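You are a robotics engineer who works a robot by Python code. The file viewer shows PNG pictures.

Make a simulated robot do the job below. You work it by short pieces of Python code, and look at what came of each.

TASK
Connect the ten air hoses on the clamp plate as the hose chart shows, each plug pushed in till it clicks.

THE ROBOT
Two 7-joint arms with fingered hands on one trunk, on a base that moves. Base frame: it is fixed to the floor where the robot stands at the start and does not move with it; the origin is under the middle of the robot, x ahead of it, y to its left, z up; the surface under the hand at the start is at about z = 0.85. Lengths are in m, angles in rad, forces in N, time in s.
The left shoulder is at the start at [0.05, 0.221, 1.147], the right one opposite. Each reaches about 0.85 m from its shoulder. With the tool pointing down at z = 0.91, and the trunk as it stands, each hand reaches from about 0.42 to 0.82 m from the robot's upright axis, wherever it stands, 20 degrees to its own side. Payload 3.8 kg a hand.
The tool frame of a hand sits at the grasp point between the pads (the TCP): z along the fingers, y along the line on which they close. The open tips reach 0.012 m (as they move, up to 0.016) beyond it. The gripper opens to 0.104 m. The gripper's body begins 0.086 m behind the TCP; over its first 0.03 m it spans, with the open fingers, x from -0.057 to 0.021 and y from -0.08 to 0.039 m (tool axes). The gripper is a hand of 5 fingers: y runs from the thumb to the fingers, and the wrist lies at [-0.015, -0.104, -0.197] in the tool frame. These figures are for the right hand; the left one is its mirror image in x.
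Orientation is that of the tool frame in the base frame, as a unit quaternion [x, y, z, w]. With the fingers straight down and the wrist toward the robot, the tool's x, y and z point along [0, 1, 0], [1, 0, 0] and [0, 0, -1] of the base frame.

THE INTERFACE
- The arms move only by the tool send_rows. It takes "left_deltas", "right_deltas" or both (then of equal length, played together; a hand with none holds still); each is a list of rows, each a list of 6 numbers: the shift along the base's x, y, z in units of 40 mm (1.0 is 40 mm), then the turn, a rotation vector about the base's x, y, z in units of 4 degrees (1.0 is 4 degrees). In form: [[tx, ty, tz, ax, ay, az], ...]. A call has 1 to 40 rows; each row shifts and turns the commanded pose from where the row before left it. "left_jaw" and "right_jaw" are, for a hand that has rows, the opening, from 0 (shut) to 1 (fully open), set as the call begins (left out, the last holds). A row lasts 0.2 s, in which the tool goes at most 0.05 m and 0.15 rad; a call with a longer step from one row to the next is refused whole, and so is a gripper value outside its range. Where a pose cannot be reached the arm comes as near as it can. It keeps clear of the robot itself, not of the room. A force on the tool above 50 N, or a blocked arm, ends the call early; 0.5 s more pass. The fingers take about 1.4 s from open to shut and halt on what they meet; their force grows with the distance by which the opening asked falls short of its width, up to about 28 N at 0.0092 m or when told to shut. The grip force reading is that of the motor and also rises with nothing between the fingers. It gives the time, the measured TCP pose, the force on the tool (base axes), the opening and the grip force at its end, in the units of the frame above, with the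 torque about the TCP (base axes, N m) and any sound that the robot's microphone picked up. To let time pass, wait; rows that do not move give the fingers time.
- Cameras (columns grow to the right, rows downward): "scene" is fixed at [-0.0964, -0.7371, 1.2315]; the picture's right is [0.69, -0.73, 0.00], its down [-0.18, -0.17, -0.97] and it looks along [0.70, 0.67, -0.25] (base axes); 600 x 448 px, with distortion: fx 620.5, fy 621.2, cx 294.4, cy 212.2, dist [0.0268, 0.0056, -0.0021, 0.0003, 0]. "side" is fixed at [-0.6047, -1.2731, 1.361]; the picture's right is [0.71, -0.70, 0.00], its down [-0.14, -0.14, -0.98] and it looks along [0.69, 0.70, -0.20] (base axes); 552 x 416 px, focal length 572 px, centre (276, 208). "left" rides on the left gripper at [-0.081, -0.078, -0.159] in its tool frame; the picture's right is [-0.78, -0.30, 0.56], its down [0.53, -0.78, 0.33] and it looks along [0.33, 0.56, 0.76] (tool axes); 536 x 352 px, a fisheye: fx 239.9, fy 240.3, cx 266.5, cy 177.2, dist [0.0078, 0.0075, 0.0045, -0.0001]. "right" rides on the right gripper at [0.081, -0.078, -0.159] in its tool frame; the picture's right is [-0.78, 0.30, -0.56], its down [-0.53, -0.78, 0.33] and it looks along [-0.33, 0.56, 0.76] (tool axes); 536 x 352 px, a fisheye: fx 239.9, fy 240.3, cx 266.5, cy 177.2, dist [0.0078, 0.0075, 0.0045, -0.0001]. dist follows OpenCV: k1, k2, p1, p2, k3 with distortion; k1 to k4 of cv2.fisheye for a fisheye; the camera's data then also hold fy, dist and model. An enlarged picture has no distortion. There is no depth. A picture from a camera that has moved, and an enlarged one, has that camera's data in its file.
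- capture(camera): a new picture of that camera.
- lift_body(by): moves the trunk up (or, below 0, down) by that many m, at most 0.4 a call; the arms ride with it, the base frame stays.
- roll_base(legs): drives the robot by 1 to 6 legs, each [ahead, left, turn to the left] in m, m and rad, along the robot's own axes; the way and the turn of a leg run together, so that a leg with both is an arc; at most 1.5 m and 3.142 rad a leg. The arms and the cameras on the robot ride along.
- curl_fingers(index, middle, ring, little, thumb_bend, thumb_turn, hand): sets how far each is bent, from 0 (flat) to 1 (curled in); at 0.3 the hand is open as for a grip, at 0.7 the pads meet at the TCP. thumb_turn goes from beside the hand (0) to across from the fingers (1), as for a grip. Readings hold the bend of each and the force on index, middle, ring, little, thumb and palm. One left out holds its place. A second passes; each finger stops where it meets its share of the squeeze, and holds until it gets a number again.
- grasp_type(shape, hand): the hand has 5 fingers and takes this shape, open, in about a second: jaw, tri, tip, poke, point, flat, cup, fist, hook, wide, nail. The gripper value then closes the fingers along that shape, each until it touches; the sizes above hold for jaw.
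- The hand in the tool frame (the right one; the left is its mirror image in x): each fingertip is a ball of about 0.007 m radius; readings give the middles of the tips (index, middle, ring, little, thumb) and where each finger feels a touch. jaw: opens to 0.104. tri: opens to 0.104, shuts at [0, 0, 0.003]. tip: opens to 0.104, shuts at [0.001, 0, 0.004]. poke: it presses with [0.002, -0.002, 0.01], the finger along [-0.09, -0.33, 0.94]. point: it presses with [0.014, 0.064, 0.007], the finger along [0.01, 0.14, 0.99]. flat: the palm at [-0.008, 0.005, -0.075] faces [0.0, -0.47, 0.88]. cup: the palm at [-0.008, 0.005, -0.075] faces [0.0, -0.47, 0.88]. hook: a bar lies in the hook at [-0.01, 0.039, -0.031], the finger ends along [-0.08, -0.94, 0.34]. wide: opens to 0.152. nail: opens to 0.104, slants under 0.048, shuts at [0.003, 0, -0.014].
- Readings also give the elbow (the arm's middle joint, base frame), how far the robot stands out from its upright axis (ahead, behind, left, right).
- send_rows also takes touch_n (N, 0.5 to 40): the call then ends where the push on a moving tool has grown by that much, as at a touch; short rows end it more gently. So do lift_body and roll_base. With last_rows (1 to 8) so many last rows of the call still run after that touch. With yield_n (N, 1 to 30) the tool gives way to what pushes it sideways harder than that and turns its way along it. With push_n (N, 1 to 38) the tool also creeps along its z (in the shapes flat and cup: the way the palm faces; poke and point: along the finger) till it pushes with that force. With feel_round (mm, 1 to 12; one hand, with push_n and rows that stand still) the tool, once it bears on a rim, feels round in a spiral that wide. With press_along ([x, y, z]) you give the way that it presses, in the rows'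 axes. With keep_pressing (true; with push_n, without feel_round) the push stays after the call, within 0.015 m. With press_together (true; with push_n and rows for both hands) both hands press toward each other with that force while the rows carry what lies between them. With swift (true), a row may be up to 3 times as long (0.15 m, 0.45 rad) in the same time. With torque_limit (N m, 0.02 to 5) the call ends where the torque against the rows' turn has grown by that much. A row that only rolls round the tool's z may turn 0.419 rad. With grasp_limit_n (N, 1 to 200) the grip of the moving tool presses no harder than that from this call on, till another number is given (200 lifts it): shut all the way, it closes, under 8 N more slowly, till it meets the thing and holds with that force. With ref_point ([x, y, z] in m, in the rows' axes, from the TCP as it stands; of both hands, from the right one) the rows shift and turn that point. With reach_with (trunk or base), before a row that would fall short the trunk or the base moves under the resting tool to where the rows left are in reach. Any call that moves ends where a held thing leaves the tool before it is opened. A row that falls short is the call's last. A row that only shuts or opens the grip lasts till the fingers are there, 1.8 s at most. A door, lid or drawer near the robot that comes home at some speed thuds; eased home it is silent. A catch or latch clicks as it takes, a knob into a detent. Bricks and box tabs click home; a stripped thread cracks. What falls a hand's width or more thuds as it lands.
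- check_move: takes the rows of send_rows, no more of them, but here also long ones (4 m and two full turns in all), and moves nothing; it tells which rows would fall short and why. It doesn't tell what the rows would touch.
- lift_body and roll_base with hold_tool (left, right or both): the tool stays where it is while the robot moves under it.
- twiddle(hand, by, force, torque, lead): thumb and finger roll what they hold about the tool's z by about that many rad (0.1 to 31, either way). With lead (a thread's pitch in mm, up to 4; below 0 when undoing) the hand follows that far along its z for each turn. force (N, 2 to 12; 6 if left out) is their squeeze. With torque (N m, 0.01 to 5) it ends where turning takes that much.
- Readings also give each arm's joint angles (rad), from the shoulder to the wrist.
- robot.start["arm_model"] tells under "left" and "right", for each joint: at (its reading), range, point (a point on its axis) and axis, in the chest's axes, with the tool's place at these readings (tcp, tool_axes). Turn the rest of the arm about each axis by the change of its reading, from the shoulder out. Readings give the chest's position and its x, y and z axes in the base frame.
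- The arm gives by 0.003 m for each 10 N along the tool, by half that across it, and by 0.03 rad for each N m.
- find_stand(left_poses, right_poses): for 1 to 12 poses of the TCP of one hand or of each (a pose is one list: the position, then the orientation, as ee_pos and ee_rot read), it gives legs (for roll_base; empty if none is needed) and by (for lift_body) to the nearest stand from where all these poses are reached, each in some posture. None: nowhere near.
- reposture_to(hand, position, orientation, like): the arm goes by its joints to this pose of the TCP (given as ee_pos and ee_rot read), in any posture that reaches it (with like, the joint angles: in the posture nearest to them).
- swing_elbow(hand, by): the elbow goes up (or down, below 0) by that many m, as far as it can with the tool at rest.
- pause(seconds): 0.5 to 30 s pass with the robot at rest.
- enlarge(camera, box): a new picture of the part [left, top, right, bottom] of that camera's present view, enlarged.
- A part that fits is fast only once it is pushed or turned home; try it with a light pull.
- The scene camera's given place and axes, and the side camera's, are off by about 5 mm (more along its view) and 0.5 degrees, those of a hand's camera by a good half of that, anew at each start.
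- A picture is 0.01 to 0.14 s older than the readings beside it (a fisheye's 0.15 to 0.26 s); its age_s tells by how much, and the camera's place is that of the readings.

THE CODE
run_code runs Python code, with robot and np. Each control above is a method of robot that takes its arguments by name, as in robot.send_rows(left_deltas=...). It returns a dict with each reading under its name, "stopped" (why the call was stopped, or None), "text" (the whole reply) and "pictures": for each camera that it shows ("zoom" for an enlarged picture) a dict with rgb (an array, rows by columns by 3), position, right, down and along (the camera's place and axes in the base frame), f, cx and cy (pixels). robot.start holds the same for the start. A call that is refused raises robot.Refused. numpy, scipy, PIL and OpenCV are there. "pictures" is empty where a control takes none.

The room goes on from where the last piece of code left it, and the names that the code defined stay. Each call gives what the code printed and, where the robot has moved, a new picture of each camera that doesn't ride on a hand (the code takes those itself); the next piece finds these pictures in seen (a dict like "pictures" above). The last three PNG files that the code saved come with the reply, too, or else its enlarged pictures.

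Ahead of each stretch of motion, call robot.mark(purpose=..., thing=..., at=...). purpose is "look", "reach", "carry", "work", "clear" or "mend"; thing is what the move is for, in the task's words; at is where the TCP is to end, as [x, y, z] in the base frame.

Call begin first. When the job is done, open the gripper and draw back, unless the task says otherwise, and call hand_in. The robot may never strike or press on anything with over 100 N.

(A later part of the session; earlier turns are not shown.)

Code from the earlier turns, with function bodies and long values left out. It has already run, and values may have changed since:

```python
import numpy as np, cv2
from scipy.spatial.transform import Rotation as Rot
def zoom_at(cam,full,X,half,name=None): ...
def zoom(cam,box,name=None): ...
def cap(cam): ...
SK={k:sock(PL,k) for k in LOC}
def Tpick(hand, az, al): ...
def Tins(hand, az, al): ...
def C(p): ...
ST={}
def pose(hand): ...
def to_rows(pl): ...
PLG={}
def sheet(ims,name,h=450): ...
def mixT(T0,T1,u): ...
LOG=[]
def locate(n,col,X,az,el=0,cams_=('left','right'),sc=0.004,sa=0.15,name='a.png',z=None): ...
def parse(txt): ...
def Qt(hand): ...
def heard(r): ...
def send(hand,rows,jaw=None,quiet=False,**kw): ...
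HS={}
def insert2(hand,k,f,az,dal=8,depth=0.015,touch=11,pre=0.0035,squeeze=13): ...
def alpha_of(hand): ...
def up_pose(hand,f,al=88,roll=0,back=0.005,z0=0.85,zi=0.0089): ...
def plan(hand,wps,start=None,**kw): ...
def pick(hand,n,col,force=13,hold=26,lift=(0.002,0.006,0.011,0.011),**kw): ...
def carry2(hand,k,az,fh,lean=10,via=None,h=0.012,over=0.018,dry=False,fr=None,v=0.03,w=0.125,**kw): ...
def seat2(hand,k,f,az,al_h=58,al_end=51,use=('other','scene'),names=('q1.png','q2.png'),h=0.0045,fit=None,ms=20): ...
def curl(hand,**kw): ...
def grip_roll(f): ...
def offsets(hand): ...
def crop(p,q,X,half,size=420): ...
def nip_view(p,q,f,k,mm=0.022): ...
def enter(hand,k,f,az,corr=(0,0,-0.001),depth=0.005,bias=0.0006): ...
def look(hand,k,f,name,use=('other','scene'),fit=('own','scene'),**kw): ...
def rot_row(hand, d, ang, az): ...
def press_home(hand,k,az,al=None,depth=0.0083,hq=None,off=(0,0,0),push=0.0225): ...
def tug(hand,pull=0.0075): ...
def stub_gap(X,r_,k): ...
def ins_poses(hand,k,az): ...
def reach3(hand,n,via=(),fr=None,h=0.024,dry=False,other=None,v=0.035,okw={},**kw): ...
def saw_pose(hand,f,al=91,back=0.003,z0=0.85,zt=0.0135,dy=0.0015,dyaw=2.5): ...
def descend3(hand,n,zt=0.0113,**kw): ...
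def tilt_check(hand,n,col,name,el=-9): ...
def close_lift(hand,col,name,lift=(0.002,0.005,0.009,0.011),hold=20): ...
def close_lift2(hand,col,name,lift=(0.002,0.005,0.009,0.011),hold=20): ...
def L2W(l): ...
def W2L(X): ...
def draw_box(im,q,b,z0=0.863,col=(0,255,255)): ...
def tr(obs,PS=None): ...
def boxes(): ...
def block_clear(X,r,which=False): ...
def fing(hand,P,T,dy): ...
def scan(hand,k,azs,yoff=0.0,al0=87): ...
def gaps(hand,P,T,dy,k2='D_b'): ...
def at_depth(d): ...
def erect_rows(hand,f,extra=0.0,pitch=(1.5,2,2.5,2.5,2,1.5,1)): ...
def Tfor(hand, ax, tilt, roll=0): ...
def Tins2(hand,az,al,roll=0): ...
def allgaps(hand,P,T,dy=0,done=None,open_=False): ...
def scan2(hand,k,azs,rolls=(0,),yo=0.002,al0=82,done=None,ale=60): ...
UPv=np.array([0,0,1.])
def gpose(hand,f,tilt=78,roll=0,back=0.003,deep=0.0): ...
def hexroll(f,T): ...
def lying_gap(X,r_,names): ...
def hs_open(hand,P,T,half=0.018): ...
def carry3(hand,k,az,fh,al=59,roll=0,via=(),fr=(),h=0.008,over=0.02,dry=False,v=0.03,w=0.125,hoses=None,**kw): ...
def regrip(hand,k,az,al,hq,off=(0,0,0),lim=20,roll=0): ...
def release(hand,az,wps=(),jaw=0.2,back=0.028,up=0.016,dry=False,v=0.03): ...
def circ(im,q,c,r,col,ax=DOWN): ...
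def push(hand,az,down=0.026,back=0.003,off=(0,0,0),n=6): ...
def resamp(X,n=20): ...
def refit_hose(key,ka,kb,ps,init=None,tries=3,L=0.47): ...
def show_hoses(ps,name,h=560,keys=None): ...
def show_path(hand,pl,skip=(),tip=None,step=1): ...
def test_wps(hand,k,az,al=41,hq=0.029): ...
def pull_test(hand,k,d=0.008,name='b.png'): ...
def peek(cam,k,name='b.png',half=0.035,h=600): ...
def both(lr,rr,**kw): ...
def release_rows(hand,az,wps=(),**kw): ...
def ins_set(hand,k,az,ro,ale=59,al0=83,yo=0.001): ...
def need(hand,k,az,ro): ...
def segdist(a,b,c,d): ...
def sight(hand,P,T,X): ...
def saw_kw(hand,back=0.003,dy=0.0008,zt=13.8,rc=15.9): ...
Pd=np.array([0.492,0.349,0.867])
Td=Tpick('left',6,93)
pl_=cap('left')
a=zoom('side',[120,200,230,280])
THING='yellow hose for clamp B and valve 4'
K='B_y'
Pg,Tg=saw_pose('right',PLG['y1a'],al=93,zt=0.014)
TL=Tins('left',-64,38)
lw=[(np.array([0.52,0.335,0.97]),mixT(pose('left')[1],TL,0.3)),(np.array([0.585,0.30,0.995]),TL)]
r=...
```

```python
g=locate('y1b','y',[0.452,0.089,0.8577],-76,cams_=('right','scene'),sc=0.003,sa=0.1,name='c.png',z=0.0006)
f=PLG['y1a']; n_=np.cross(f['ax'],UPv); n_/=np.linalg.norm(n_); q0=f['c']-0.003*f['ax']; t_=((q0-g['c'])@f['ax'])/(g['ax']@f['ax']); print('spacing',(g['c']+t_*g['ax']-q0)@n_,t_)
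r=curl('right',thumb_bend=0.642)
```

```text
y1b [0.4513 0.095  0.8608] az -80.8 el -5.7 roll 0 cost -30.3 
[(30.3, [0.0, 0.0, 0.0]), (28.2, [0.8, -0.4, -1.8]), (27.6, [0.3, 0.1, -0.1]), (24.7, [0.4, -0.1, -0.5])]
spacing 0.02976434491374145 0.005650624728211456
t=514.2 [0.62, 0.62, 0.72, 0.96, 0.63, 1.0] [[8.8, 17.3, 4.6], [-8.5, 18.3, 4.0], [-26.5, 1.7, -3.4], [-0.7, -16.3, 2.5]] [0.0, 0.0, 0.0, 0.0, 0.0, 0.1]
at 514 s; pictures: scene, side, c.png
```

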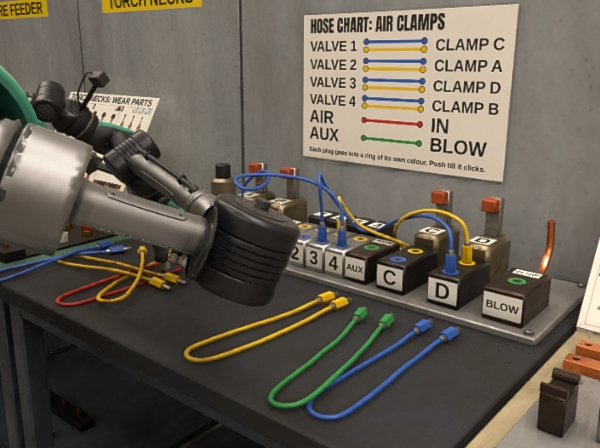

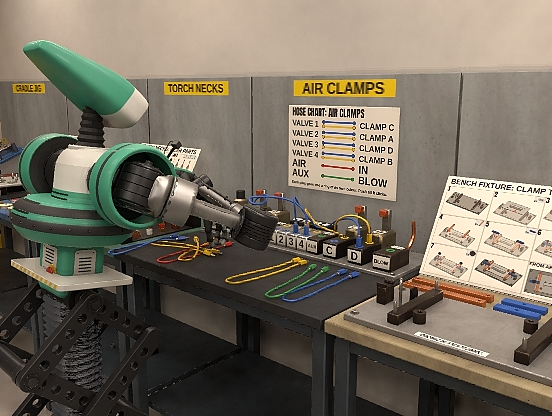

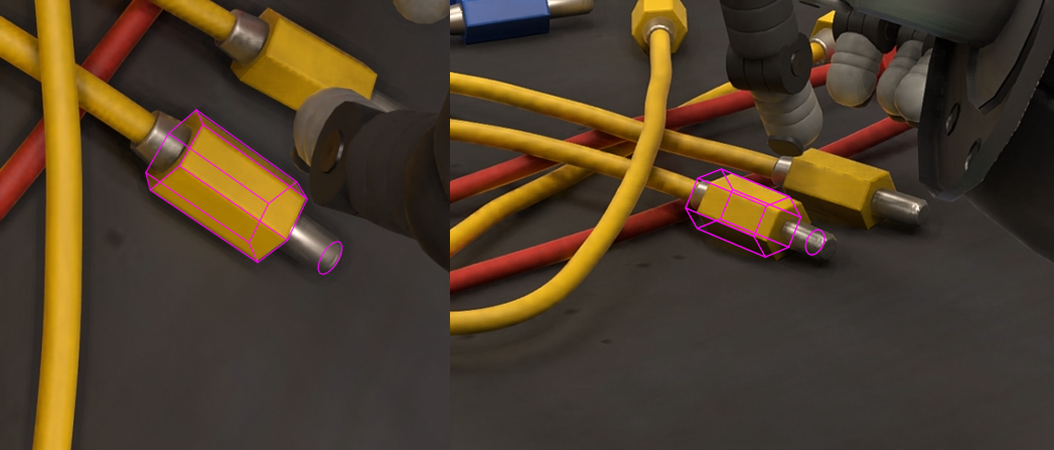

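```python
kw=saw_kw('right',dy=-0.0005,zt=14.2,rc=16.1); kw['dyaw']=min(kw['dyaw'],4.0); print(kw)
robot.mark(purpose='reach',thing=THING,at=list(map(float,saw_pose('right',PLG['y1a'],**kw)[0])))
r=descend3('right','y1a',**kw); print(ST['right_fingertips'][2])
def tcheck(hand,n,col,name='a.png',cams_=None):
    _=cap('side'); P,T=pose(hand)
    f=locate('tmp',col,PLG[n]['c']*[1,1,0]+[0,0,0.8588],PLG[n]['az'],el=-9,cams_=cams_ or (hand,),sc=0.002,sa=0.1,name=name,z=0.0008)
    print('in tool',np.round(T.T@(f['c']-P)*1000,1),'tilt %.1f'%np.degrees(np.arccos(f['ax']@T[:,2]))); return f
f=tcheck('right','y1a','y')
```

```text
{'al': 93.24489167174458, 'zt': 0.014199999999999999, 'back': 0.003, 'dy': -0.0005, 'dyaw': 4.0}
t=515.7 ee_pos=[0.4806, 0.0993, 0.8654] wrist_force=[0.1, 0.5, 0.8] finger forces=[0.0, 0.1, 0.6, 0.0, 0.1, 0.0] tips [[8.8, 17.3, 4.6], [-8.5, 18.3, 4.0], [-0.7, -16.3, 2.5]] 
[None, None, [-0.0227, 0.0018, 0.0026], None, None]
[-0.0274, 0.0021, -0.004]
tmp [0.4839 0.095  0.8589] az -73.3 el -6.7 roll -0 cost -45.5 
[(45.5, [0.0, 0.0, 0.0]), (44.9, [-0.1, 0.1, 0.1]), (44.8, [-0.0, 0.1, 0.0]), (44.7, [-0.0, 0.0, -0.0])]
in tool [-5.3  2.2  6.2] tilt 86.4
at 516 s; pictures: scene, side, a.png
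```

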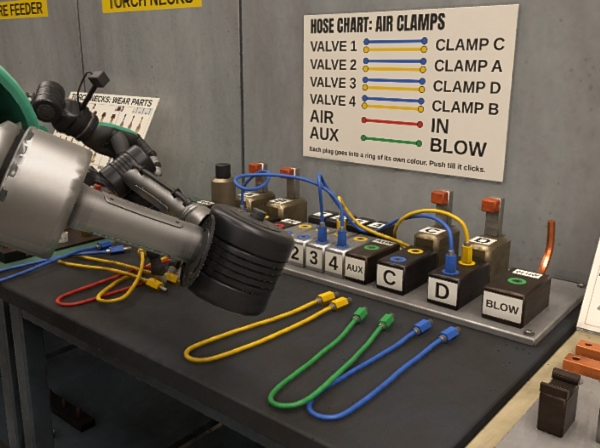

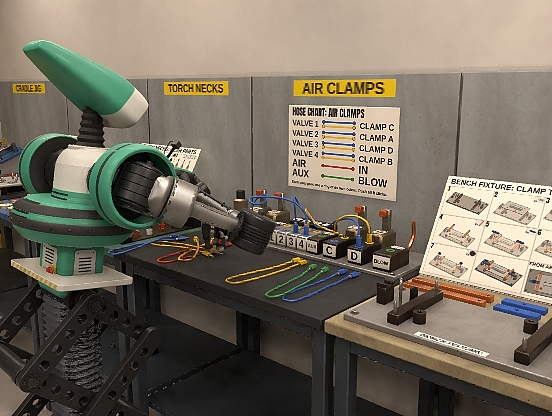

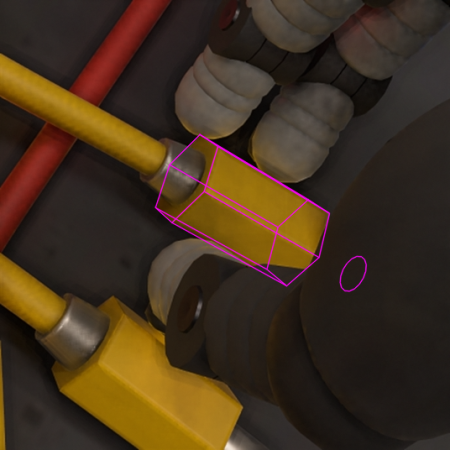

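```python
import inspect, time
S1=cap('scene'); D1=cap('side')
print(pose('right'), ST['right_fingertips'], ST.get('right_touch'), ST['right_finger forces'], ST['right_wrist_force'])
print(list(PLG.keys())); print(list(HS.keys()))
f=tcheck('right','y1a','y',name='a.png')
sheet([cap('left'),cap('right'),S1],'b.png',600)
```

```text
(array([0.4806, 0.0993, 0.8654]), array([[-0.23553565,  0.97175299, -0.01480119],
       [ 0.97034564,  0.23599144,  0.05231993],
       [ 0.05433501, -0.00203906, -0.99852068]])) [[0.0088, 0.0173, 0.0046], [-0.0085, 0.0183, 0.004], [-0.0274, 0.0021, -0.004], [-0.0363, -0.008, -0.0627], [-0.0007, -0.0163, 0.0025]] [None, None, [-0.0227, 0.0018, 0.0026], None, None] [0.0, 0.1, 0.6, 0.0, 0.1, 0.0] [0.1, 0.5, 0.8]
['b4L', 'b4R', 'y4L', 'y4R', 'b1L', 'b1R', 'y2a', 'y2b', 'rL', 'rR', 'y1a', 'y1b', 'b2L', 'b3L', 'b2R', 'b3R', 'y3L', 'y3R', 'gL', 'gR', 'P2', 'P1', 'P3', 'P1b', 'tmp', 'chk']
['4Bb', '3Db', '3Dy', 'nozzle']
tmp [0.4839 0.0952 0.8589] az -73.1 el -7.2 roll 0 cost -45.1 
[(45.1, [0.0, 0.0, 0.0]), (44.8, [-0.0, -0.0, 0.0]), (44.8, [0.0, -0.0, -0.0]), (3.8, [0.3, 0.4, -0.9])]
in tool [-5.1  2.2  6.2] tilt 85.9
at 516 s; pictures: a.png
```

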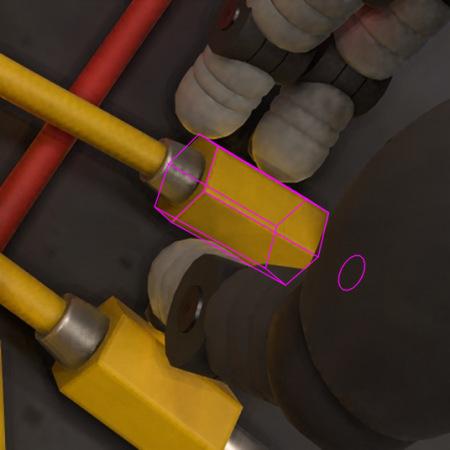

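```python
robot.mark(purpose='reach',thing=THING,at=[0.481,0.098,0.8647])
r=send('right',[[0.00035/0.04,-0.0014/0.04,-0.0007/0.04,0,0,0]])
print(r.get('right_touch'),r['right_finger forces'])
f=tcheck('right','y1a','y',name='a.png')
```

```text
t=516.3 ee_pos=[0.4818, 0.0983, 0.8654] wrist_force=[-0.6, 0.2, 2.3] finger forces=[0.1, 0.3, 2.2, 0.0, 0.0, 0.1] tips [[8.8, 17.3, 4.6], [-8.5, 18.3, 4.0], [-0.7, -16.3, 2.5]] 
[None, None, [-0.0213, 0.0025, 0.004], None, None] [0.1, 0.3, 2.2, 0.0, 0.0, 0.1]
tmp [0.4844 0.0939 0.8593] az -73.4 el -9.2 roll 61 cost -49.5 
[(49.5, [0.0, 0.0, 0.0]), (49.1, [0.0, 0.0, -0.0]), (48.0, [0.1, 0.2, -0.1]), (13.3, [0.4, 0.1, -0.4])]
in tool [-5.2  1.5  5.8] tilt 83.8
at 516 s; pictures: scene, side, a.png
```

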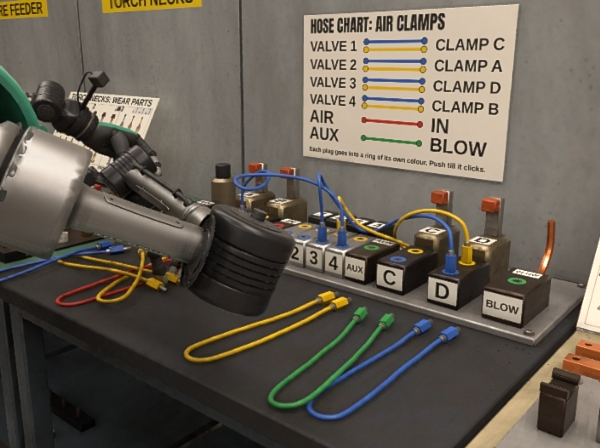

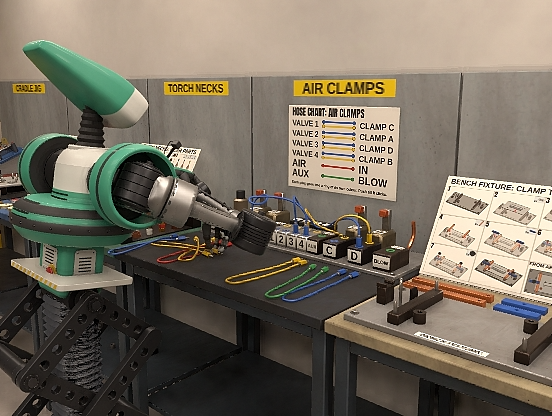

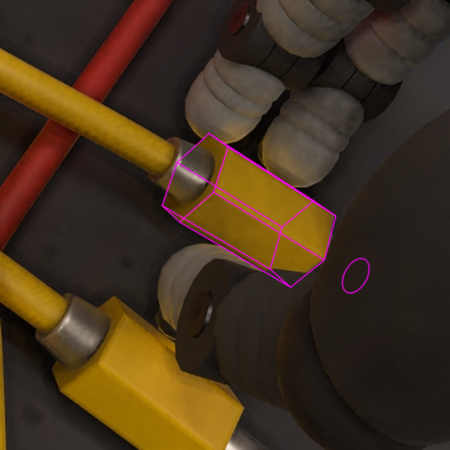

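```python
robot.mark(purpose='reach',thing=THING,at=[0.481,0.098,0.865])
fh=close_lift2('right','y','b.png')
```

```text
t=517.5 [0.61, 0.62, 0.72, 0.96, 0.71, 1.0] [[6.4, 17.2, 5.2], [-11.7, 16.0, 5.1], [-26.5, 2.6, -2.7], [-0.7, -9.4, 3.9]] [4.2, 4.9, 3.1, 0.0, 9.2, 0.0]
offsets [1.3, 2.3, 3.0]
t=518.9 ee_pos=[0.4822, 0.0992, 0.8826] wrist_force=[-0.1, -0.7, 0.2] finger forces=[0.0, 0.0, 0.0, 0.0, 0.0, 0.1] tips [[6.1, 10.6, 4.3], [-11.1, 9.0, 2.3], [1.1, -3.8, 2.0]] ['stopped in row 4 (right hand): the held thing left the tool; the commanded pose is now the measured one']
LOST
at 519 s; pictures: scene, side
```

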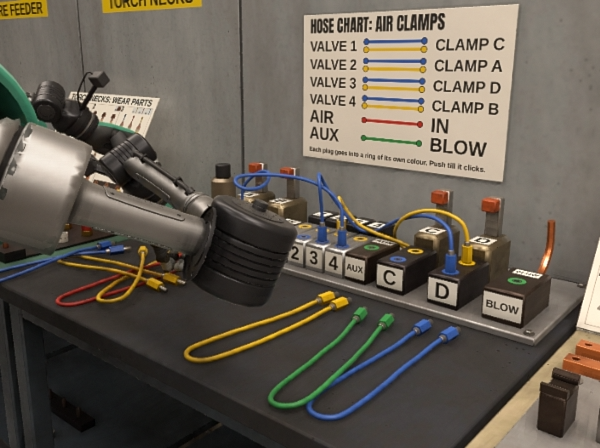

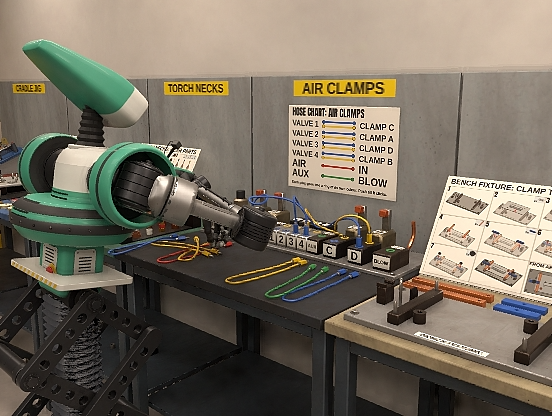

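```python
S1=cap('scene'); D1=cap('side'); _=cap('left'); 
pr=cap('right'); pl=cap('left')
X=np.array([0.475,0.095,0.858])
sheet([zoom_at('right',C(pr),X,70),zoom_at('left',C(pl),X,50),zoom_at('scene',C(S1),X,45)],'a.png',600)
print(ST['right_bend'],pose('right'))
```

```text
[0.67, 0.7, 0.72, 0.96, 0.72, 1.0] (array([0.4822, 0.0992, 0.8826]), array([[-0.23698334,  0.9713532 , -0.01765944],
       [ 0.96997215,  0.23759181,  0.05200157],
       [ 0.05470763, -0.00480566, -0.99849085]]))
at 519 s; pictures: none, as the robot has not moved
```

```python
import os
print(os.getcwd(), os.path.getsize('a.png'))
sheet([zoom_at('right',C(pr),X,70),zoom_at('left',C(pl),X,50),zoom_at('scene',C(S1),X,45)],'a.png',460)
print(os.path.getsize('a.png'))
```

```text
/workdir/runs/start0 1275806
779711
at 519 s; pictures: a.png
```

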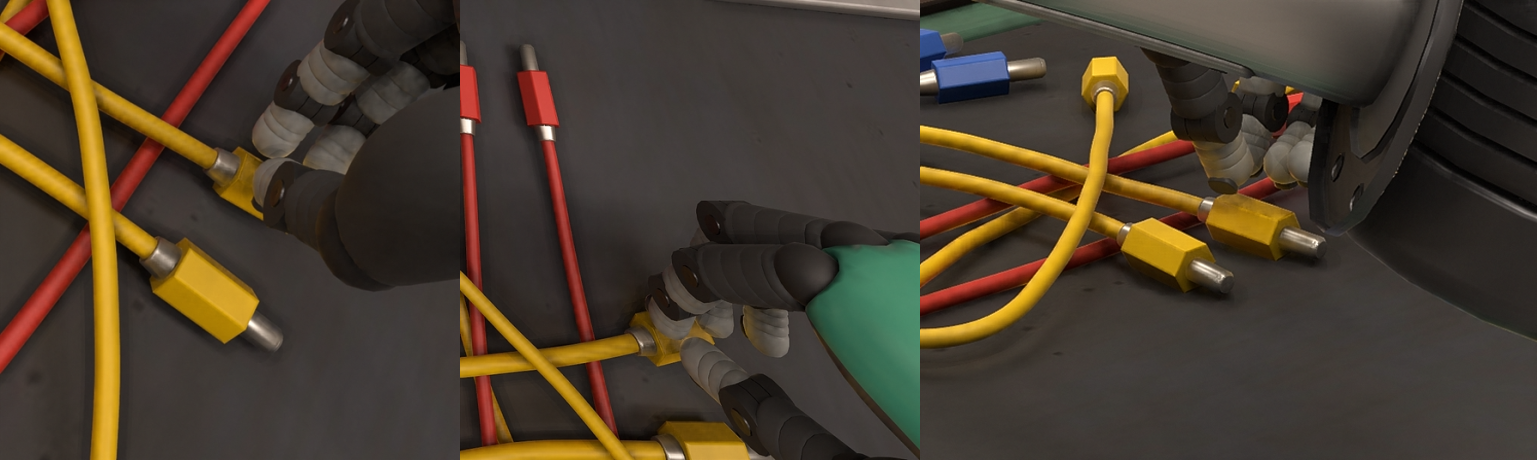

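```python
print(LOG[-3][:1800])
import re
# history of closes
for i,t in enumerate(LOG):
    if 'curl' in t[:200].lower(): print(i,t[:100].replace('\n',' | '))
f=locate('y1a','y',[0.4845,0.094,0.8588],-74,el=-8,cams_=('right','left','scene'),name=None) if False else None
```

```text
t: 516.3
left_ee_pos: [0.5864, 0.3006, 0.9949]
left_ee_rot: [0.503, 0.802, -0.168, 0.276]
left_wrist_force: [-0.2, -0.2, -0.1]
left_ft_torque: [0.01, 0.01, -0.03]
left_finger_gap: 0.0214
left_grip_force: 0.1
left_shape: tri
left_bend: [0.62, 0.62, 0.95, 0.96, 0.62, 1.0]
left_finger forces: [0.0, 0.0, 0.0, 0.0, 0.0, 0.1]
left_fingertips: [[-0.0089, 0.0176, 0.0042], [0.008, 0.0182, 0.0031], [0.0251, -0.0068, -0.0554], [0.0366, -0.0071, -0.0618], [-0.0003, -0.0175, 0.0031]]
left_joint angles: [1.33, 1.33, -1.162, 2.049, 1.025, -0.867, 1.541]
left_elbow: [0.1629, 0.5624, 1.1198]
right_ee_pos: [0.4818, 0.0983, 0.8654]
right_ee_rot: [0.618, 0.786, 0.016, -0.021]
right_wrist_force: [-0.6, 0.2, 2.3]
right_ft_torque: [-0.04, 0.0, -0.01]
right_finger_gap: 0.019
right_grip_force: 1.1
right_shape: fingers
right_bend: [0.62, 0.62, 0.72, 0.96, 0.63, 1.0]
right_finger forces: [0.1, 0.3, 2.2, 0.0, 0.0, 0.1]
right_fingertips: [[0.0088, 0.0173, 0.0046], [-0.0085, 0.0183, 0.004], [-0.0268, 0.0024, -0.0036], [-0.0363, -0.008, -0.0627], [-0.0007, -0.0163, 0.0025]]
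right_touch: [-, -, [-0.0213, 0.0025, 0.004], -, -]
right_joint angles: [1.208, 0.49, -1.335, 2.002, 0.579, -1.438, 1.197]
right_elbow: [0.311, -0.2718, 1.0183]
right joints allow a turn about the tool's z of: [1.92, -3.84]
trunk travel left (down, up): [-0.225, 0.232]
robot x, y, heading: [0.017, 0.0619, -0.001]
stands out: [0.611, 0.341, 0.569, 0.392]
chest position: [0.0309, 0.0625, 1.1513]
chest axes: [[0.9898, 0.0028, -0.1426], [-0.0028, 1.0, 0.0], [0.1426, 0.0004, 0.9898]]
at 519 s; pictures: none, as the robot has not moved
```

```python
robot.mark(purpose='mend',thing=THING,at=[0.482,0.098,0.864])
r=curl('right',index=0.61,middle=0.61,thumb_bend=0.62,ring=0.737,thumb_turn=1.0)
_=cap('side')
f=locate('y1a','y',[0.4845,0.094,0.8588],-74,el=-8,cams_=('right','left','scene'),name='a.png')
P,T=pose('right'); print(np.round(T.T@(f['c']-P)*1000,1)); print(Qt('right'))
```

```text
t=519.7 [0.61, 0.61, 0.73, 0.96, 0.62, 1.0] [[6.9, 17.8, 4.6], [-10.7, 19.1, 4.4], [-25.5, 1.4, -3.1], [0.4, -18.3, 2.9]] [0.0, 0.0, 0.0, 0.0, 0.1, 0.0]
y1a [0.4827 0.0938 0.8587] az -76.1 el -4.7 roll -2 cost -69.7 
[(69.7, [0.0, 0.0, 0.0]), (67.9, [1.1, 1.6, -1.5]), (66.9, [-0.3, 0.0, 0.1]), (8.6, [0.3, 0.5, -0.5])]
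[-6.6 -0.5 23.7]
[ 0.     -0.0005  0.0036]
at 520 s; pictures: scene, side, a.png
```

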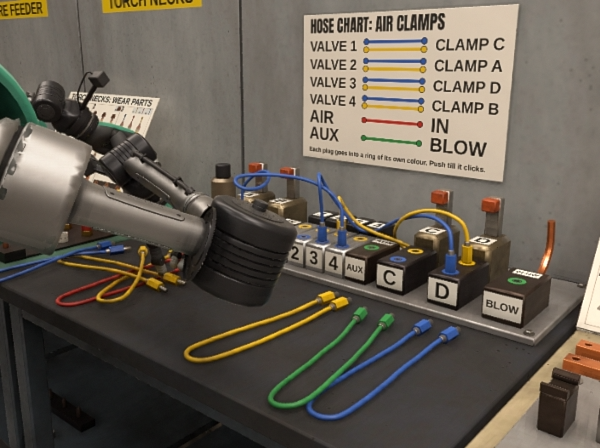

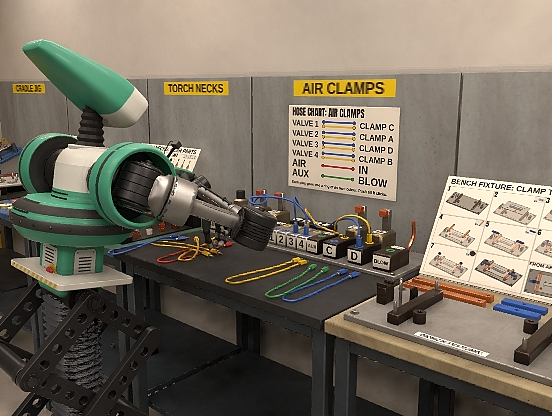

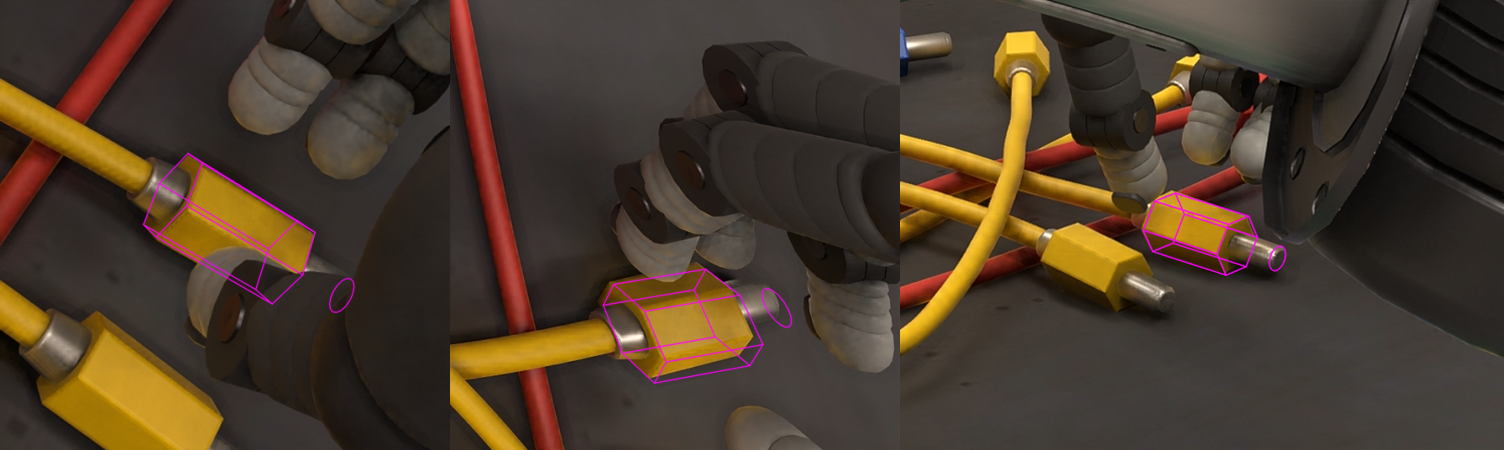

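```python
f=locate('y1a','y',[0.483,0.094,0.8586],-76,el=-6,cams_=('right',),name='b.png',z=0.0008)
kw=saw_kw('right',back=0.003,dy=0.0008,zt=13.2,rc=16.5); print(kw)
robot.mark(purpose='mend',thing=THING,at=[0.482,0.097,0.8635])
r=descend3('right','y1a',**kw)
f=tcheck('right','y1a','y',name='a.png')
```

```text
y1a [0.4825 0.0939 0.8588] az -74.6 el -6.6 roll 58 cost -46.0 
[(46.0, [0.0, 0.0, 0.0]), (45.6, [-0.1, 0.0, 0.2]), (45.4, [-0.0, 0.1, 0.0]), (5.0, [-0.1, -0.0, 0.1])]
{'al': 89.55061672978485, 'zt': 0.0132, 'back': 0.003, 'dy': 0.0008, 'dyaw': 2.4715826456623744}
t=521.1 ee_pos=[0.4798, 0.0959, 0.8634] wrist_force=[0.5, 0.6, 0.0] finger forces=[0.0, 0.0, 0.0, 0.1, 0.1, 0.1] tips [[6.9, 17.8, 4.6], [-10.7, 19.1, 4.4], [0.4, -18.3, 2.9]] 
None
tmp [0.4825 0.0948 0.8585] az -75.0 el -5.9 roll 61 cost -56.8 
[(56.8, [0.0, 0.0, 0.0]), (56.6, [0.0, -0.0, -0.0]), (56.3, [-0.1, 0.0, 0.1]), (0.7, [-0.2, 0.3, -0.4])]
in tool [-1.7  2.4  4.9] tilt 83.6
at 521 s; pictures: scene, side, b.png, a.png
```

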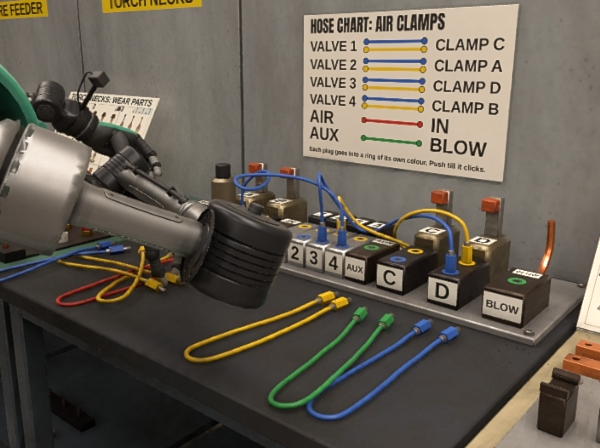

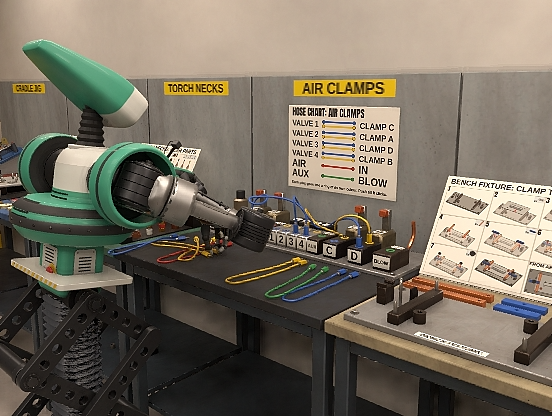

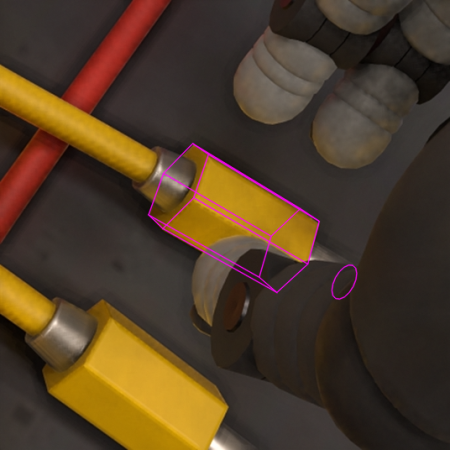

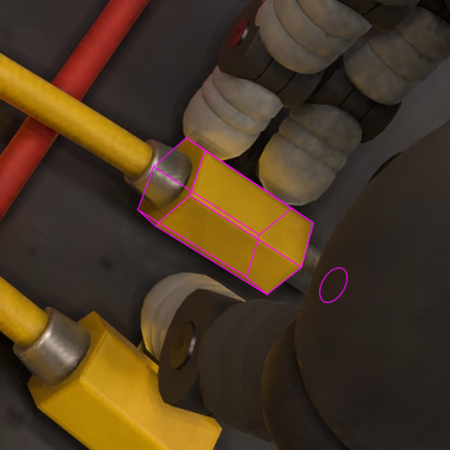

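```python
fh=close_lift2('right','y','b.png')
```

```text
t=522.2 [0.62, 0.64, 0.73, 0.96, 0.69, 1.0] [[6.2, 14.9, 5.3], [-11.2, 15.2, 4.3], [-25.5, 1.4, -3.1], [-0.8, -11.6, 4.4]] [3.8, 4.6, 0.0, 0.0, 9.4, 0.0]
offsets [-0.1, 1.7, 1.9]
t=523.7 ee_pos=[0.4795, 0.0944, 0.888] wrist_force=[-0.7, -0.3, -0.5] finger forces=[0.0, 0.0, 0.0, 0.0, 0.0, 0.0] tips [[6.1, 10.2, 3.1], [-11.0, 9.0, 1.9], [1.1, -3.0, 2.3]] ['stopped in row 4 (right hand): the held thing left the tool; the commanded pose is now the measured one']
LOST
at 524 s; pictures: scene, side
```

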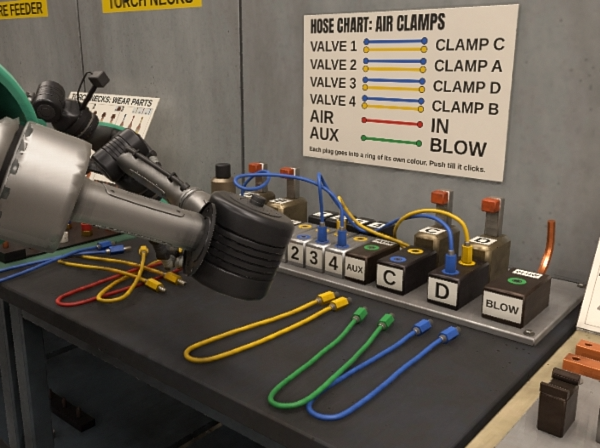

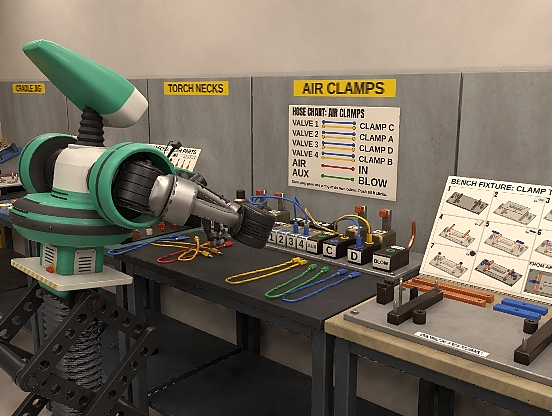

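```python
import ast
def parse(t):
    d={}
    for l in t.split('\n'):
        if ': ' in l:
            k,v=l.split(': ',1); v2=re.sub(r'(?<![\d\w.])-(?=[,\]])','None',v)
            try: d[k]=ast.literal_eval(v2)
            except Exception: d[k]=v
        elif l.strip(): d.setdefault('msg',[]).append(l)
    return d
PL_=[parse(t) for t in LOG]
print(len(PL_))
prev={}
for i,d in enumerate(PL_):
    for h in('left','right'):
        if h+'_ee_pos' not in d: continue
        z=d[h+'_ee_pos'][2]; tc=d.get(h+'_touch'); tp=d.get(h+'_fingertips'); ff=d.get(h+'_finger forces')
        key=(tuple(d[h+'_ee_pos']),tuple(d[h+'_bend']))
        pz=prev.get(h)
        if pz and pz[0]!=key and (z<0.868 or pz[1]<0.868 or (len(pz)>2 and pz[2]<0.868)):
            o=None if not tc else [None if tc[j] is None else round(1000*(tc[j][2]-tp[j][2]),1) for j in(0,1,4)]
            T=Rot.from_quat(d[h+'_ee_rot']).as_matrix()
            print(i,d['t'],h[0],'z%.1f'%((z-0.85)*1000),'a%.0f'%(90+np.degrees(np.arcsin(T[2,0]))*(1 if h=='right' else -1)),'r%.0f'%np.degrees(np.arcsin(T[2,1])),d[h+'_shape'][:4],[ff[j] for j in(0,1,2,4)],o,np.round(np.array(tp)[[0,1,4]][:,1:]*1000,1).tolist(),'LOST' if 'left the tool' in LOG[i] else '')
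        if not pz or pz[0]!=key: prev[h]=(key,z,pz[1] if pz else 1)
```

```text
0.0, 0.1, 0.1, 0.2] None [[21.9, 4.1], [-5.4, -47.3], [-21.9, 2.6]] 
14 84.3 l z71.0 a50 r-2 tip [0.0, 0.0, 0.0, 0.1] None [[21.9, 4.1], [-4.6, -46.7], [-22.7, 3.6]] 
15 87.2 l z49.1 a48 r7 tri [0.1, 0.1, 0.0, 0.0] None [[20.4, 4.1], [21.3, 3.8], [-24.5, 3.0]] 
16 88.5 l z14.7 a48 r7 tri [0.5, 0.0, 0.0, 0.6] [8.2, None, 6.1] [[20.4, 4.1], [21.3, 3.8], [-23.0, 4.0]] 
17 89.3 l z15.9 a49 r7 tri [4.1, 0.0, 0.0, 0.5] [6.6, None, 0.5] [[13.4, 5.0], [12.7, 3.8], [-15.2, 2.7]] 
18 90.8 l z60.2 a48 r7 tri [5.6, 2.6, 0.1, 6.6] [-1.0, 5.9, 1.8] [[12.1, 4.2], [6.3, 3.8], [-11.9, 1.9]] 
19 94.2 l z109.4 a125 r2 tri [6.0, 1.7, 0.0, 6.9] [0.9, 8.1, 0.9] [[10.9, 4.1], [8.2, 3.1], [-12.4, 2.7]] 
25 122.7 l z15.9 a57 r7 tri [0.0, 0.0, 0.0, 1.5] [None, None, 9.5] [[20.8, 4.8], [22.2, 4.4], [-22.4, 2.0]] 
26 124.3 l z16.2 a57 r7 tri [6.3, 6.7, 0.0, 10.6] [-2.0, 4.8, 0.8] [[13.1, 4.4], [11.7, 3.9], [-11.3, 3.2]] 
27 125.9 l z60.3 a57 r7 tri [4.6, 2.8, 0.0, 6.1] [-1.5, 5.7, 2.5] [[13.1, 4.4], [10.1, 2.9], [-10.8, 3.0]] 
28 129.7 l z107.2 a125 r-9 tri [4.7, 2.7, 0.0, 6.3] [-1.5, 8.5, 1.5] [[13.1, 4.4], [10.1, 2.9], [-11.3, 2.8]] 
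46 169.8 l z14.0 a49 r7 tri [1.7, 0.1, 0.1, 0.0] [7.1, None, None] [[21.3, 4.8], [21.5, 4.0], [-23.2, 2.6]] 
47 171.1 l z16.0 a49 r7 tri [4.0, 2.6, 0.0, 3.0] [5.8, 5.9, 2.2] [[11.7, 4.2], [6.7, 3.9], [-14.6, 3.4]] 
48 172.5 l z39.0 a48 r7 tri [0.0, 0.0, 0.1, 0.0] None [[4.2, 4.1], [2.7, 4.9], [-6.2, 3.1]] LOST
49 174.6 l z41.3 a89 r-0 tri [0.0, 0.1, 0.0, 0.0] None [[20.0, 3.5], [20.9, 3.4], [-21.3, 3.6]] 
50 175.8 l z12.8 a89 r0 tri [0.0, 0.1, 0.1, 0.0] None [[20.0, 3.5], [20.9, 3.4], [-21.3, 3.6]] 
51 177.4 l z12.6 a89 r0 tri [6.0, 4.8, 0.0, 10.5] [0.6, -0.6, 1.3] [[10.8, 3.9], [12.6, 3.5], [-11.8, 2.8]] 
52 178.7 l z42.7 a89 r0 tri [5.8, 4.8, 0.0, 10.6] [-0.7, -0.4, 0.7] [[10.8, 3.9], [12.6, 3.5], [-11.8, 2.8]] 
53 182.2 l z104.6 a161 r-1 tri [5.3, 5.8, 0.0, 11.0] [0.3, -0.9, -0.3] [[10.8, 3.9], [13.1, 4.2], [-12.8, 2.7]] 
64 216.1 l z12.7 a83 r-0 tri [0.0, 0.1, 0.0, 0.0] None [[19.0, 3.2], [19.6, 4.5], [-20.8, 2.7]] 
65 217.9 l z14.0 a83 r-0 tri [4.8, 5.8, 0.0, 10.4] [-1.8, 2.7, 1.8] [[12.8, 3.9], [12.7, 3.5], [-12.7, 2.8]] 
66 219.1 l z45.1 a83 r-0 tri [4.8, 4.9, 0.0, 9.6] [-2.6, 2.2, 1.7] [[12.8, 3.9], [12.7, 3.5], [-12.7, 2.8]] 
67 223.1 l z98.6 a159 r-1 tri [5.2, 4.4, 0.0, 9.0] [-1.0, 7.6, 2.2] [[11.8, 2.9], [11.5, 3.1], [-12.2, 2.0]] 
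92 276.5 l z13.1 a88 r0 fing [1.8, 0.0, 0.1, 1.1] [8.6, None, 9.7] [[21.9, 3.6], [22.7, 3.5], [-24.4, 2.4]] 
93 277.8 l z11.7 a88 r0 fing [0.6, 0.1, 0.0, 0.0] [8.6, None, None] [[21.7, 3.5], [22.7, 3.5], [-24.4, 2.4]] LOST
94 279.0 l z14.3 a88 r0 fing [9.4, 6.4, 2.9, 17.3] [-0.4, 1.1, 1.0] [[20.6, 7.4], [16.7, 6.0], [-6.1, 3.2]] 
95 280.4 l z38.9 a88 r0 tri [14.3, 11.6, 0.0, 23.7] [-2.3, 4.4, 1.4] [[15.9, 6.2], [13.8, 3.7], [-6.6, 3.6]] 
96 281.4 l z46.0 a88 r0 tri [14.9, 10.1, 0.0, 23.4] [-2.0, 5.5, 1.2] [[16.3, 6.1], [13.0, 3.7], [-8.4, 4.3]] 
102 291.6 l z15.4 a93 r-0 fing [0.0, 0.2, 0.0, 0.1] None [[20.0, 3.3], [19.5, 4.2], [-20.4, 3.0]] 
103 293.8 l z15.9 a93 r-0 fing [0.0, 0.2, 0.4, 0.0] [None, None, None] [[20.0, 3.3], [19.5, 4.2], [-20.4, 3.0]] 
104 296.0 l z17.4 a93 r-0 fing [4.5, 5.0, 0.0, 8.7] [1.2, 2.3, 2.3] [[15.4, 4.9], [15.8, 5.7], [-10.0, 4.3]] 
105 297.4 l z15.4 a93 r-0 fing [0.1, 0.0, 0.1, 0.1] None [[22.9, 3.7], [20.6, 3.9], [-14.6, 2.8]] 
106 298.0 l z14.4 a92 r-0 fing [0.0, 0.0, 0.4, 0.1] None [[21.8, 3.4], [20.6, 3.9], [-14.3, 1.6]] 
107 299.0 l z14.9 a92 r-0 fing [4.6, 4.1, 0.1, 8.9] [-2.3, 0.4, 2.1] [[18.6, 5.1], [17.9, 4.7], [-9.5, 4.0]] 
108 300.3 l z39.3 a92 r0 tri [10.3, 9.7, 0.1, 19.5] [-1.1, 0.1, 1.8] [[14.5, 4.1], [17.0, 4.0], [-8.5, 3.9]] 
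109 303.1 l z99.9 a149 r-3 tri [10.5, 10.4, 0.0, 20.9] [-0.9, -1.0, -1.5] [[14.9, 4.1], [17.5, 3.8], [-8.8, 4.5]] 
120 323.0 r z15.2 a91 r0 fing [0.1, 7.2, 0.0, 0.0] [None, -2.1, None] [[21.4, 4.1], [21.6, 3.1], [-21.3, 4.1]] 
121 323.6 r z16.8 a91 r-0 fing [0.0, 0.1, 0.0, 0.1] None [[21.4, 4.1], [20.9, 3.9], [-21.3, 4.1]] 
122 324.5 r z16.9 a91 r-0 fing [0.0, 0.0, 0.0, 0.1] None [[16.5, 4.4], [16.9, 3.7], [-21.4, 2.9]] 
123 325.4 r z13.0 a91 r-0 fing [0.0, 0.3, 3.6, 0.1] [None, None, None] [[16.5, 4.4], [18.1, 4.3], [-21.4, 2.9]] 
124 326.9 r z12.9 a91 r-0 fing [4.6, 6.6, 0.3, 8.1] [-4.1, 1.7, -2.8] [[14.3, 5.2], [16.8, 5.5], [-9.5, 4.4]] 
125 328.2 r z37.5 a91 r-0 tri [0.3, 0.0, 0.1, 0.1] None [[8.1, 2.9], [10.2, 1.9], [2.9, 0.6]] 
126 329.6 r z17.5 a91 r-0 tri [0.7, 0.1, 0.0, 0.0] [-19.0, None, None] [[8.1, 2.9], [10.2, 1.9], [2.5, 1.2]] 
127 331.8 r z38.3 a91 r-0 tri [0.1, 0.0, 0.0, 0.0] None [[17.6, 4.1], [18.0, 4.8], [-18.6, 3.5]] 
128 333.1 r z38.1 a91 r-0 fing [0.0, 0.0, 0.0, 0.0] None [[17.6, 4.1], [18.0, 4.8], [-18.3, 2.7]] 
131 337.6 r z13.5 a95 r0 fing [0.0, 0.2, 2.0, 0.1] [None, None, None] [[17.6, 4.1], [18.0, 4.8], [-19.0, 3.0]] 
132 341.8 r z14.8 a95 r0 fing [4.2, 9.5, 0.0, 9.2] [-0.3, 4.0, 1.3] [[14.9, 5.0], [15.7, 5.0], [-11.1, 3.6]] 
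133 343.1 r z38.9 a95 r0 fing [8.5, 6.2, 0.0, 14.8] [-0.4, 0.2, 0.4] [[23.5, 6.7], [21.8, 6.5], [-1.7, 0.5]] 
134 344.2 r z47.3 a95 r0 tri [10.5, 10.0, 0.1, 20.3] [0.9, 0.5, 1.1] [[17.0, 5.2], [18.3, 5.6], [-6.6, 1.6]] 
195 457.2 l z12.7 a92 r-0 fing [0.0, 0.2, 2.6, 0.1] [None, None, None] [[17.6, 3.1], [18.1, 3.6], [-19.3, 2.2]] 
196 458.5 l z14.5 a92 r0 fing [3.4, 6.9, 3.3, 9.3] [-5.9, 2.5, -1.5] [[16.9, 6.4], [16.7, 5.0], [-8.6, 3.2]] 
197 459.7 l z38.6 a92 r-0 fing [6.7, 5.2, 1.0, 11.7] [-5.2, 1.7, -0.7] [[19.7, 6.6], [19.0, 6.2], [-5.2, 2.0]] 
198 460.9 l z38.5 a92 r-0 fing [5.7, 5.9, 0.0, 11.4] [-4.8, -1.2, -1.6] [[19.3, 5.7], [18.1, 5.4], [-5.8, 2.9]] 
199 462.1 l z17.7 a96 r0 fing [6.2, 4.3, 0.0, 10.5] [-6.0, -0.4, -2.2] [[19.7, 6.3], [17.7, 5.4], [-5.2, 2.7]] 
200 463.4 l z18.2 a96 r0 fing [0.0, 0.0, 0.0, 0.0] None [[18.6, 4.5], [18.4, 3.4], [-18.9, 3.2]] 
201 464.9 l z13.1 a97 r0 fing [0.0, 0.5, 3.0, 0.0] [None, 8.9, None] [[18.6, 4.5], [17.5, 3.8], [-18.9, 3.2]] 
202 466.1 l z14.7 a97 r-0 fing [0.0, 1.2, 0.6, 0.1] [None, 9.3, None] [[18.6, 4.5], [18.9, 3.4], [-18.9, 3.2]] 
203 467.9 l z15.1 a97 r-0 fing [3.9, 3.2, 2.1, 6.9] [-0.4, 0.0, 1.5] [[16.1, 6.0], [16.4, 5.2], [-11.8, 4.2]] 
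204 468.9 l z32.4 a97 r-0 fing [5.2, 4.3, 0.1, 9.9] [1.7, 1.2, 3.5] [[18.1, 5.8], [17.7, 5.3], [-8.8, 2.5]] 
205 469.9 l z32.0 a97 r-0 fing [8.4, 6.6, 0.0, 14.9] [-0.2, 0.0, 2.4] [[22.3, 6.6], [21.7, 6.1], [-2.5, 0.9]] 
208 473.8 l z17.8 a93 r-0 fing [0.2, 0.0, 0.1, 0.0] None [[17.0, 3.5], [16.2, 4.3], [-19.2, 2.9]] 
209 475.5 l z14.8 a93 r-0 fing [0.0, 0.0, 3.0, 0.0] [None, None, None] [[17.0, 3.5], [16.2, 4.3], [-19.2, 2.9]] 
210 476.3 l z14.5 a93 r0 fing [0.1, 0.4, 3.8, 0.0] [None, 2.5, None] [[17.0, 3.5], [17.5, 3.4], [-19.2, 2.9]] 
211 477.4 l z14.0 a93 r-0 fing [3.4, 5.9, 3.6, 8.0] [-3.1, -0.5, -2.3] [[14.1, 5.2], [17.0, 5.1], [-10.6, 3.7]] 
212 478.3 l z12.7 a93 r-0 fing [7.0, 4.5, 0.0, 8.5] [-1.5, -0.3, -3.2] [[12.8, 5.6], [13.7, 3.9], [-10.8, 4.0]] 
213 479.3 l z28.7 a93 r-0 fing [3.7, 4.5, 0.0, 8.6] [-5.1, 0.1, -0.7] [[12.8, 5.6], [13.7, 3.9], [-10.4, 2.7]] 
214 480.6 l z61.5 a93 r-0 tri [1.6, 0.1, 0.4, 1.6] [-21.9, None, -19.4] [[6.3, 2.5], [8.5, 2.2], [-1.4, 0.3]] 
225 515.7 r z15.4 a93 r-0 fing [0.0, 0.1, 0.6, 0.1] [None, None, None] [[17.3, 4.6], [18.3, 4.0], [-16.3, 2.5]] 
226 516.3 r z15.4 a93 r-0 fing [0.1, 0.3, 2.2, 0.0] [None, None, None] [[17.3, 4.6], [18.3, 4.0], [-16.3, 2.5]] 
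227 517.5 r z16.8 a93 r0 fing [4.2, 4.9, 3.1, 9.2] [1.3, 2.3, 3.0] [[17.2, 5.2], [16.0, 5.1], [-9.4, 3.9]] 
228 518.9 r z32.6 a93 r-0 fing [0.0, 0.0, 0.0, 0.0] None [[10.6, 4.3], [9.0, 2.3], [-3.8, 2.0]] LOST
229 519.7 r z32.8 a93 r-0 fing [0.0, 0.0, 0.0, 0.1] None [[17.8, 4.6], [19.1, 4.4], [-18.3, 2.9]] 
230 521.1 r z13.4 a89 r0 fing [0.0, 0.0, 0.0, 0.1] None [[17.8, 4.6], [19.1, 4.4], [-18.3, 2.9]] 
231 522.2 r z13.4 a89 r0 fing [3.8, 4.6, 0.0, 9.4] [-0.1, 1.7, 1.9] [[14.9, 5.3], [15.2, 4.3], [-11.6, 4.4]] 
232 523.7 r z38.0 a89 r0 fing [0.0, 0.0, 0.0, 0.0] None [[10.2, 3.1], [9.0, 1.9], [-3.0, 2.3]] LOST
at 524 s; pictures: none, as the robot has not moved
```

```python
for i in [92,94,102,103,104,106,107,123,124,131,132,195,196,201,202,203,209,210,211,225,226,227,230,231]:
    d=PL_[i]; h='right' if i in(123,124,131,132) or i>220 else 'left'
    T=Rot.from_quat(d[h+'_ee_rot']).as_matrix(); P=np.array(d[h+'_ee_pos']); tp=np.array(d[h+'_fingertips']); W=(P+tp@T.T)[:,2]-0.85
    tc=d.get(h+'_touch'); Wt=None if not tc else [None if c is None else round(1000*((P+T@np.array(c))[2]-0.85),1) for c in tc]
    print(i,h[0],np.round(W[[0,1,2,4]]*1000,1),d[h+'_finger forces'][2],np.round(tp[2]*1000,1),None if not tc else tc[2],Wt)
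_=cap('side'); _=cap('left')
f=locate('y1a','y',[0.4825,0.094,0.8586],-76,el=-6,cams_=('right',),name='b.png',z=0.0008)
```

```text
92 l [ 9.2  9.9 14.5 10.7] 0.1 [27.4  5.6 -0.5] None [np.float64(0.5), None, None, None, np.float64(0.9)]
94 l [ 6.7  8.7 15.1 11. ] 2.9 [27.5  7.   0.1] [0.0226, 0.0046, 0.0069] [np.float64(7.1), np.float64(7.6), np.float64(8.2), None, np.float64(10.1)]
102 l [12.5 10.6 16.3 12.5] 0.0 [26.7  2.5 -2.4] None None
103 l [13.  11.2 16.4 12.9] 0.4 [27.6  6.4 -1.9] [0.0235, 0.0053, 0.0048] [None, None, np.float64(9.9), None, None]
104 l [12.8 11.1 17.  13.1] 0.0 [26.5  5.3 -1.1] None [np.float64(11.7), np.float64(8.7), None, None, np.float64(10.9)]
106 l [11.2 10.2 16.5 12.8] 0.4 [27.3  3.1 -2.9] None None
107 l [10.   9.8 17.9 10.9] 0.1 [28.   3.1 -3.8] None [np.float64(12.3), np.float64(9.4), None, None, np.float64(8.8)]
123 r [ 8.7  8.5 16.1 10.2] 3.6 [-26.7   2.5  -3.6] [-0.023, 0.0026, 0.0031] [None, None, np.float64(9.5), None, None]
124 r [ 7.8  7.2 16.3  8.5] 0.3 [-27.2   2.7  -3.9] None [np.float64(11.9), np.float64(5.5), None, None, np.float64(11.3)]
131 r [10.1  8.  15.7 10.4] 2.0 [-26.3   0.7  -4.5] [-0.0237, 0.0009, 0.0011] [None, None, np.float64(10.3), None, None]
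132 r [10.4  8.8 17.  11.2] 0.0 [-26.3   0.7  -4.5] None [np.float64(10.7), np.float64(4.6), None, None, np.float64(9.8)]
195 l [ 9.9  8.8 16.  10.5] 2.6 [26.6  1.3 -4.2] [0.023, 0.002, 0.003] [None, None, np.float64(9.0), None, None]
196 l [ 8.3  9.2 16.3 11.3] 3.3 [27.4  3.4 -2.6] [0.0232, 0.0024, 0.0033] [np.float64(14.2), np.float64(6.7), np.float64(10.6), None, np.float64(12.8)]
201 l [ 9.4  8.  14.7  9.8] 3.0 [26.2 -1.2 -4.9] [0.0232, 0.0, 0.001] [None, np.float64(-1.5), np.float64(9.3), None, None]
202 l [10.9  9.8 15.4 11.5] 0.6 [25.9 -2.3 -3.9] [0.0258, -0.0001, 0.0004] [None, np.float64(0.1), np.float64(11.1), None, None]
203 l [ 9.9  8.4 18.2 10.9] 2.1 [26.8  2.1 -6.5] [0.0265, 0.0027, 0.0004] [np.float64(10.2), np.float64(8.4), np.float64(11.4), None, np.float64(9.3)]
209 l [11.6  9.9 16.9 11.9] 3.0 [27.   0.7 -3.5] [0.0221, 0.0001, 0.003] [None, None, np.float64(10.6), None, None]
210 l [11.3 10.6 15.4 11.6] 3.8 [27.6  2.4 -2.2] [0.0244, 0.0032, 0.004] [None, np.float64(8.1), np.float64(9.4), None, None]
211 l [ 9.1  8.3 15.2 10.3] 3.6 [27.4  2.8 -2.5] [0.023, 0.0032, 0.0027] [np.float64(12.2), np.float64(8.8), np.float64(10.2), None, np.float64(12.6)]
225 r [11.2 10.9 17.9 12.9] 0.6 [-27.4   2.1  -4. ] [-0.0227, 0.0018, 0.0026] [None, None, np.float64(11.6), None, None]
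226 r [11.3 10.9 17.6 12.9] 2.2 [-26.8   2.4  -3.6] [-0.0213, 0.0025, 0.004] [None, None, np.float64(10.3), None, None]
227 r [12.  11.1 18.1 12.9] 3.1 [-26.5   2.6  -2.7] [-0.023, 0.0021, 0.0039] [np.float64(10.6), np.float64(8.8), np.float64(11.7), None, np.float64(9.9)]
230 r [ 8.8  9.2 16.7 10.4] 0.0 [-25.5   1.4  -3.1] None None
231 r [ 8.2  9.3 16.7  8.9] 0.0 [-25.5   1.4  -3.1] None [np.float64(8.2), np.float64(7.6), None, None, np.float64(7.1)]
y1a [0.4828 0.0956 0.8584] az -83.0 el -6.5 roll -4 cost -39.4 
[(39.4, [0.0, 0.0, 0.0]), (38.2, [0.0, 0.0, -0.1]), (38.2, [0.0, 0.0, -0.0]), (11.7, [0.3, 0.1, 0.0])]
at 524 s; pictures: b.png
```

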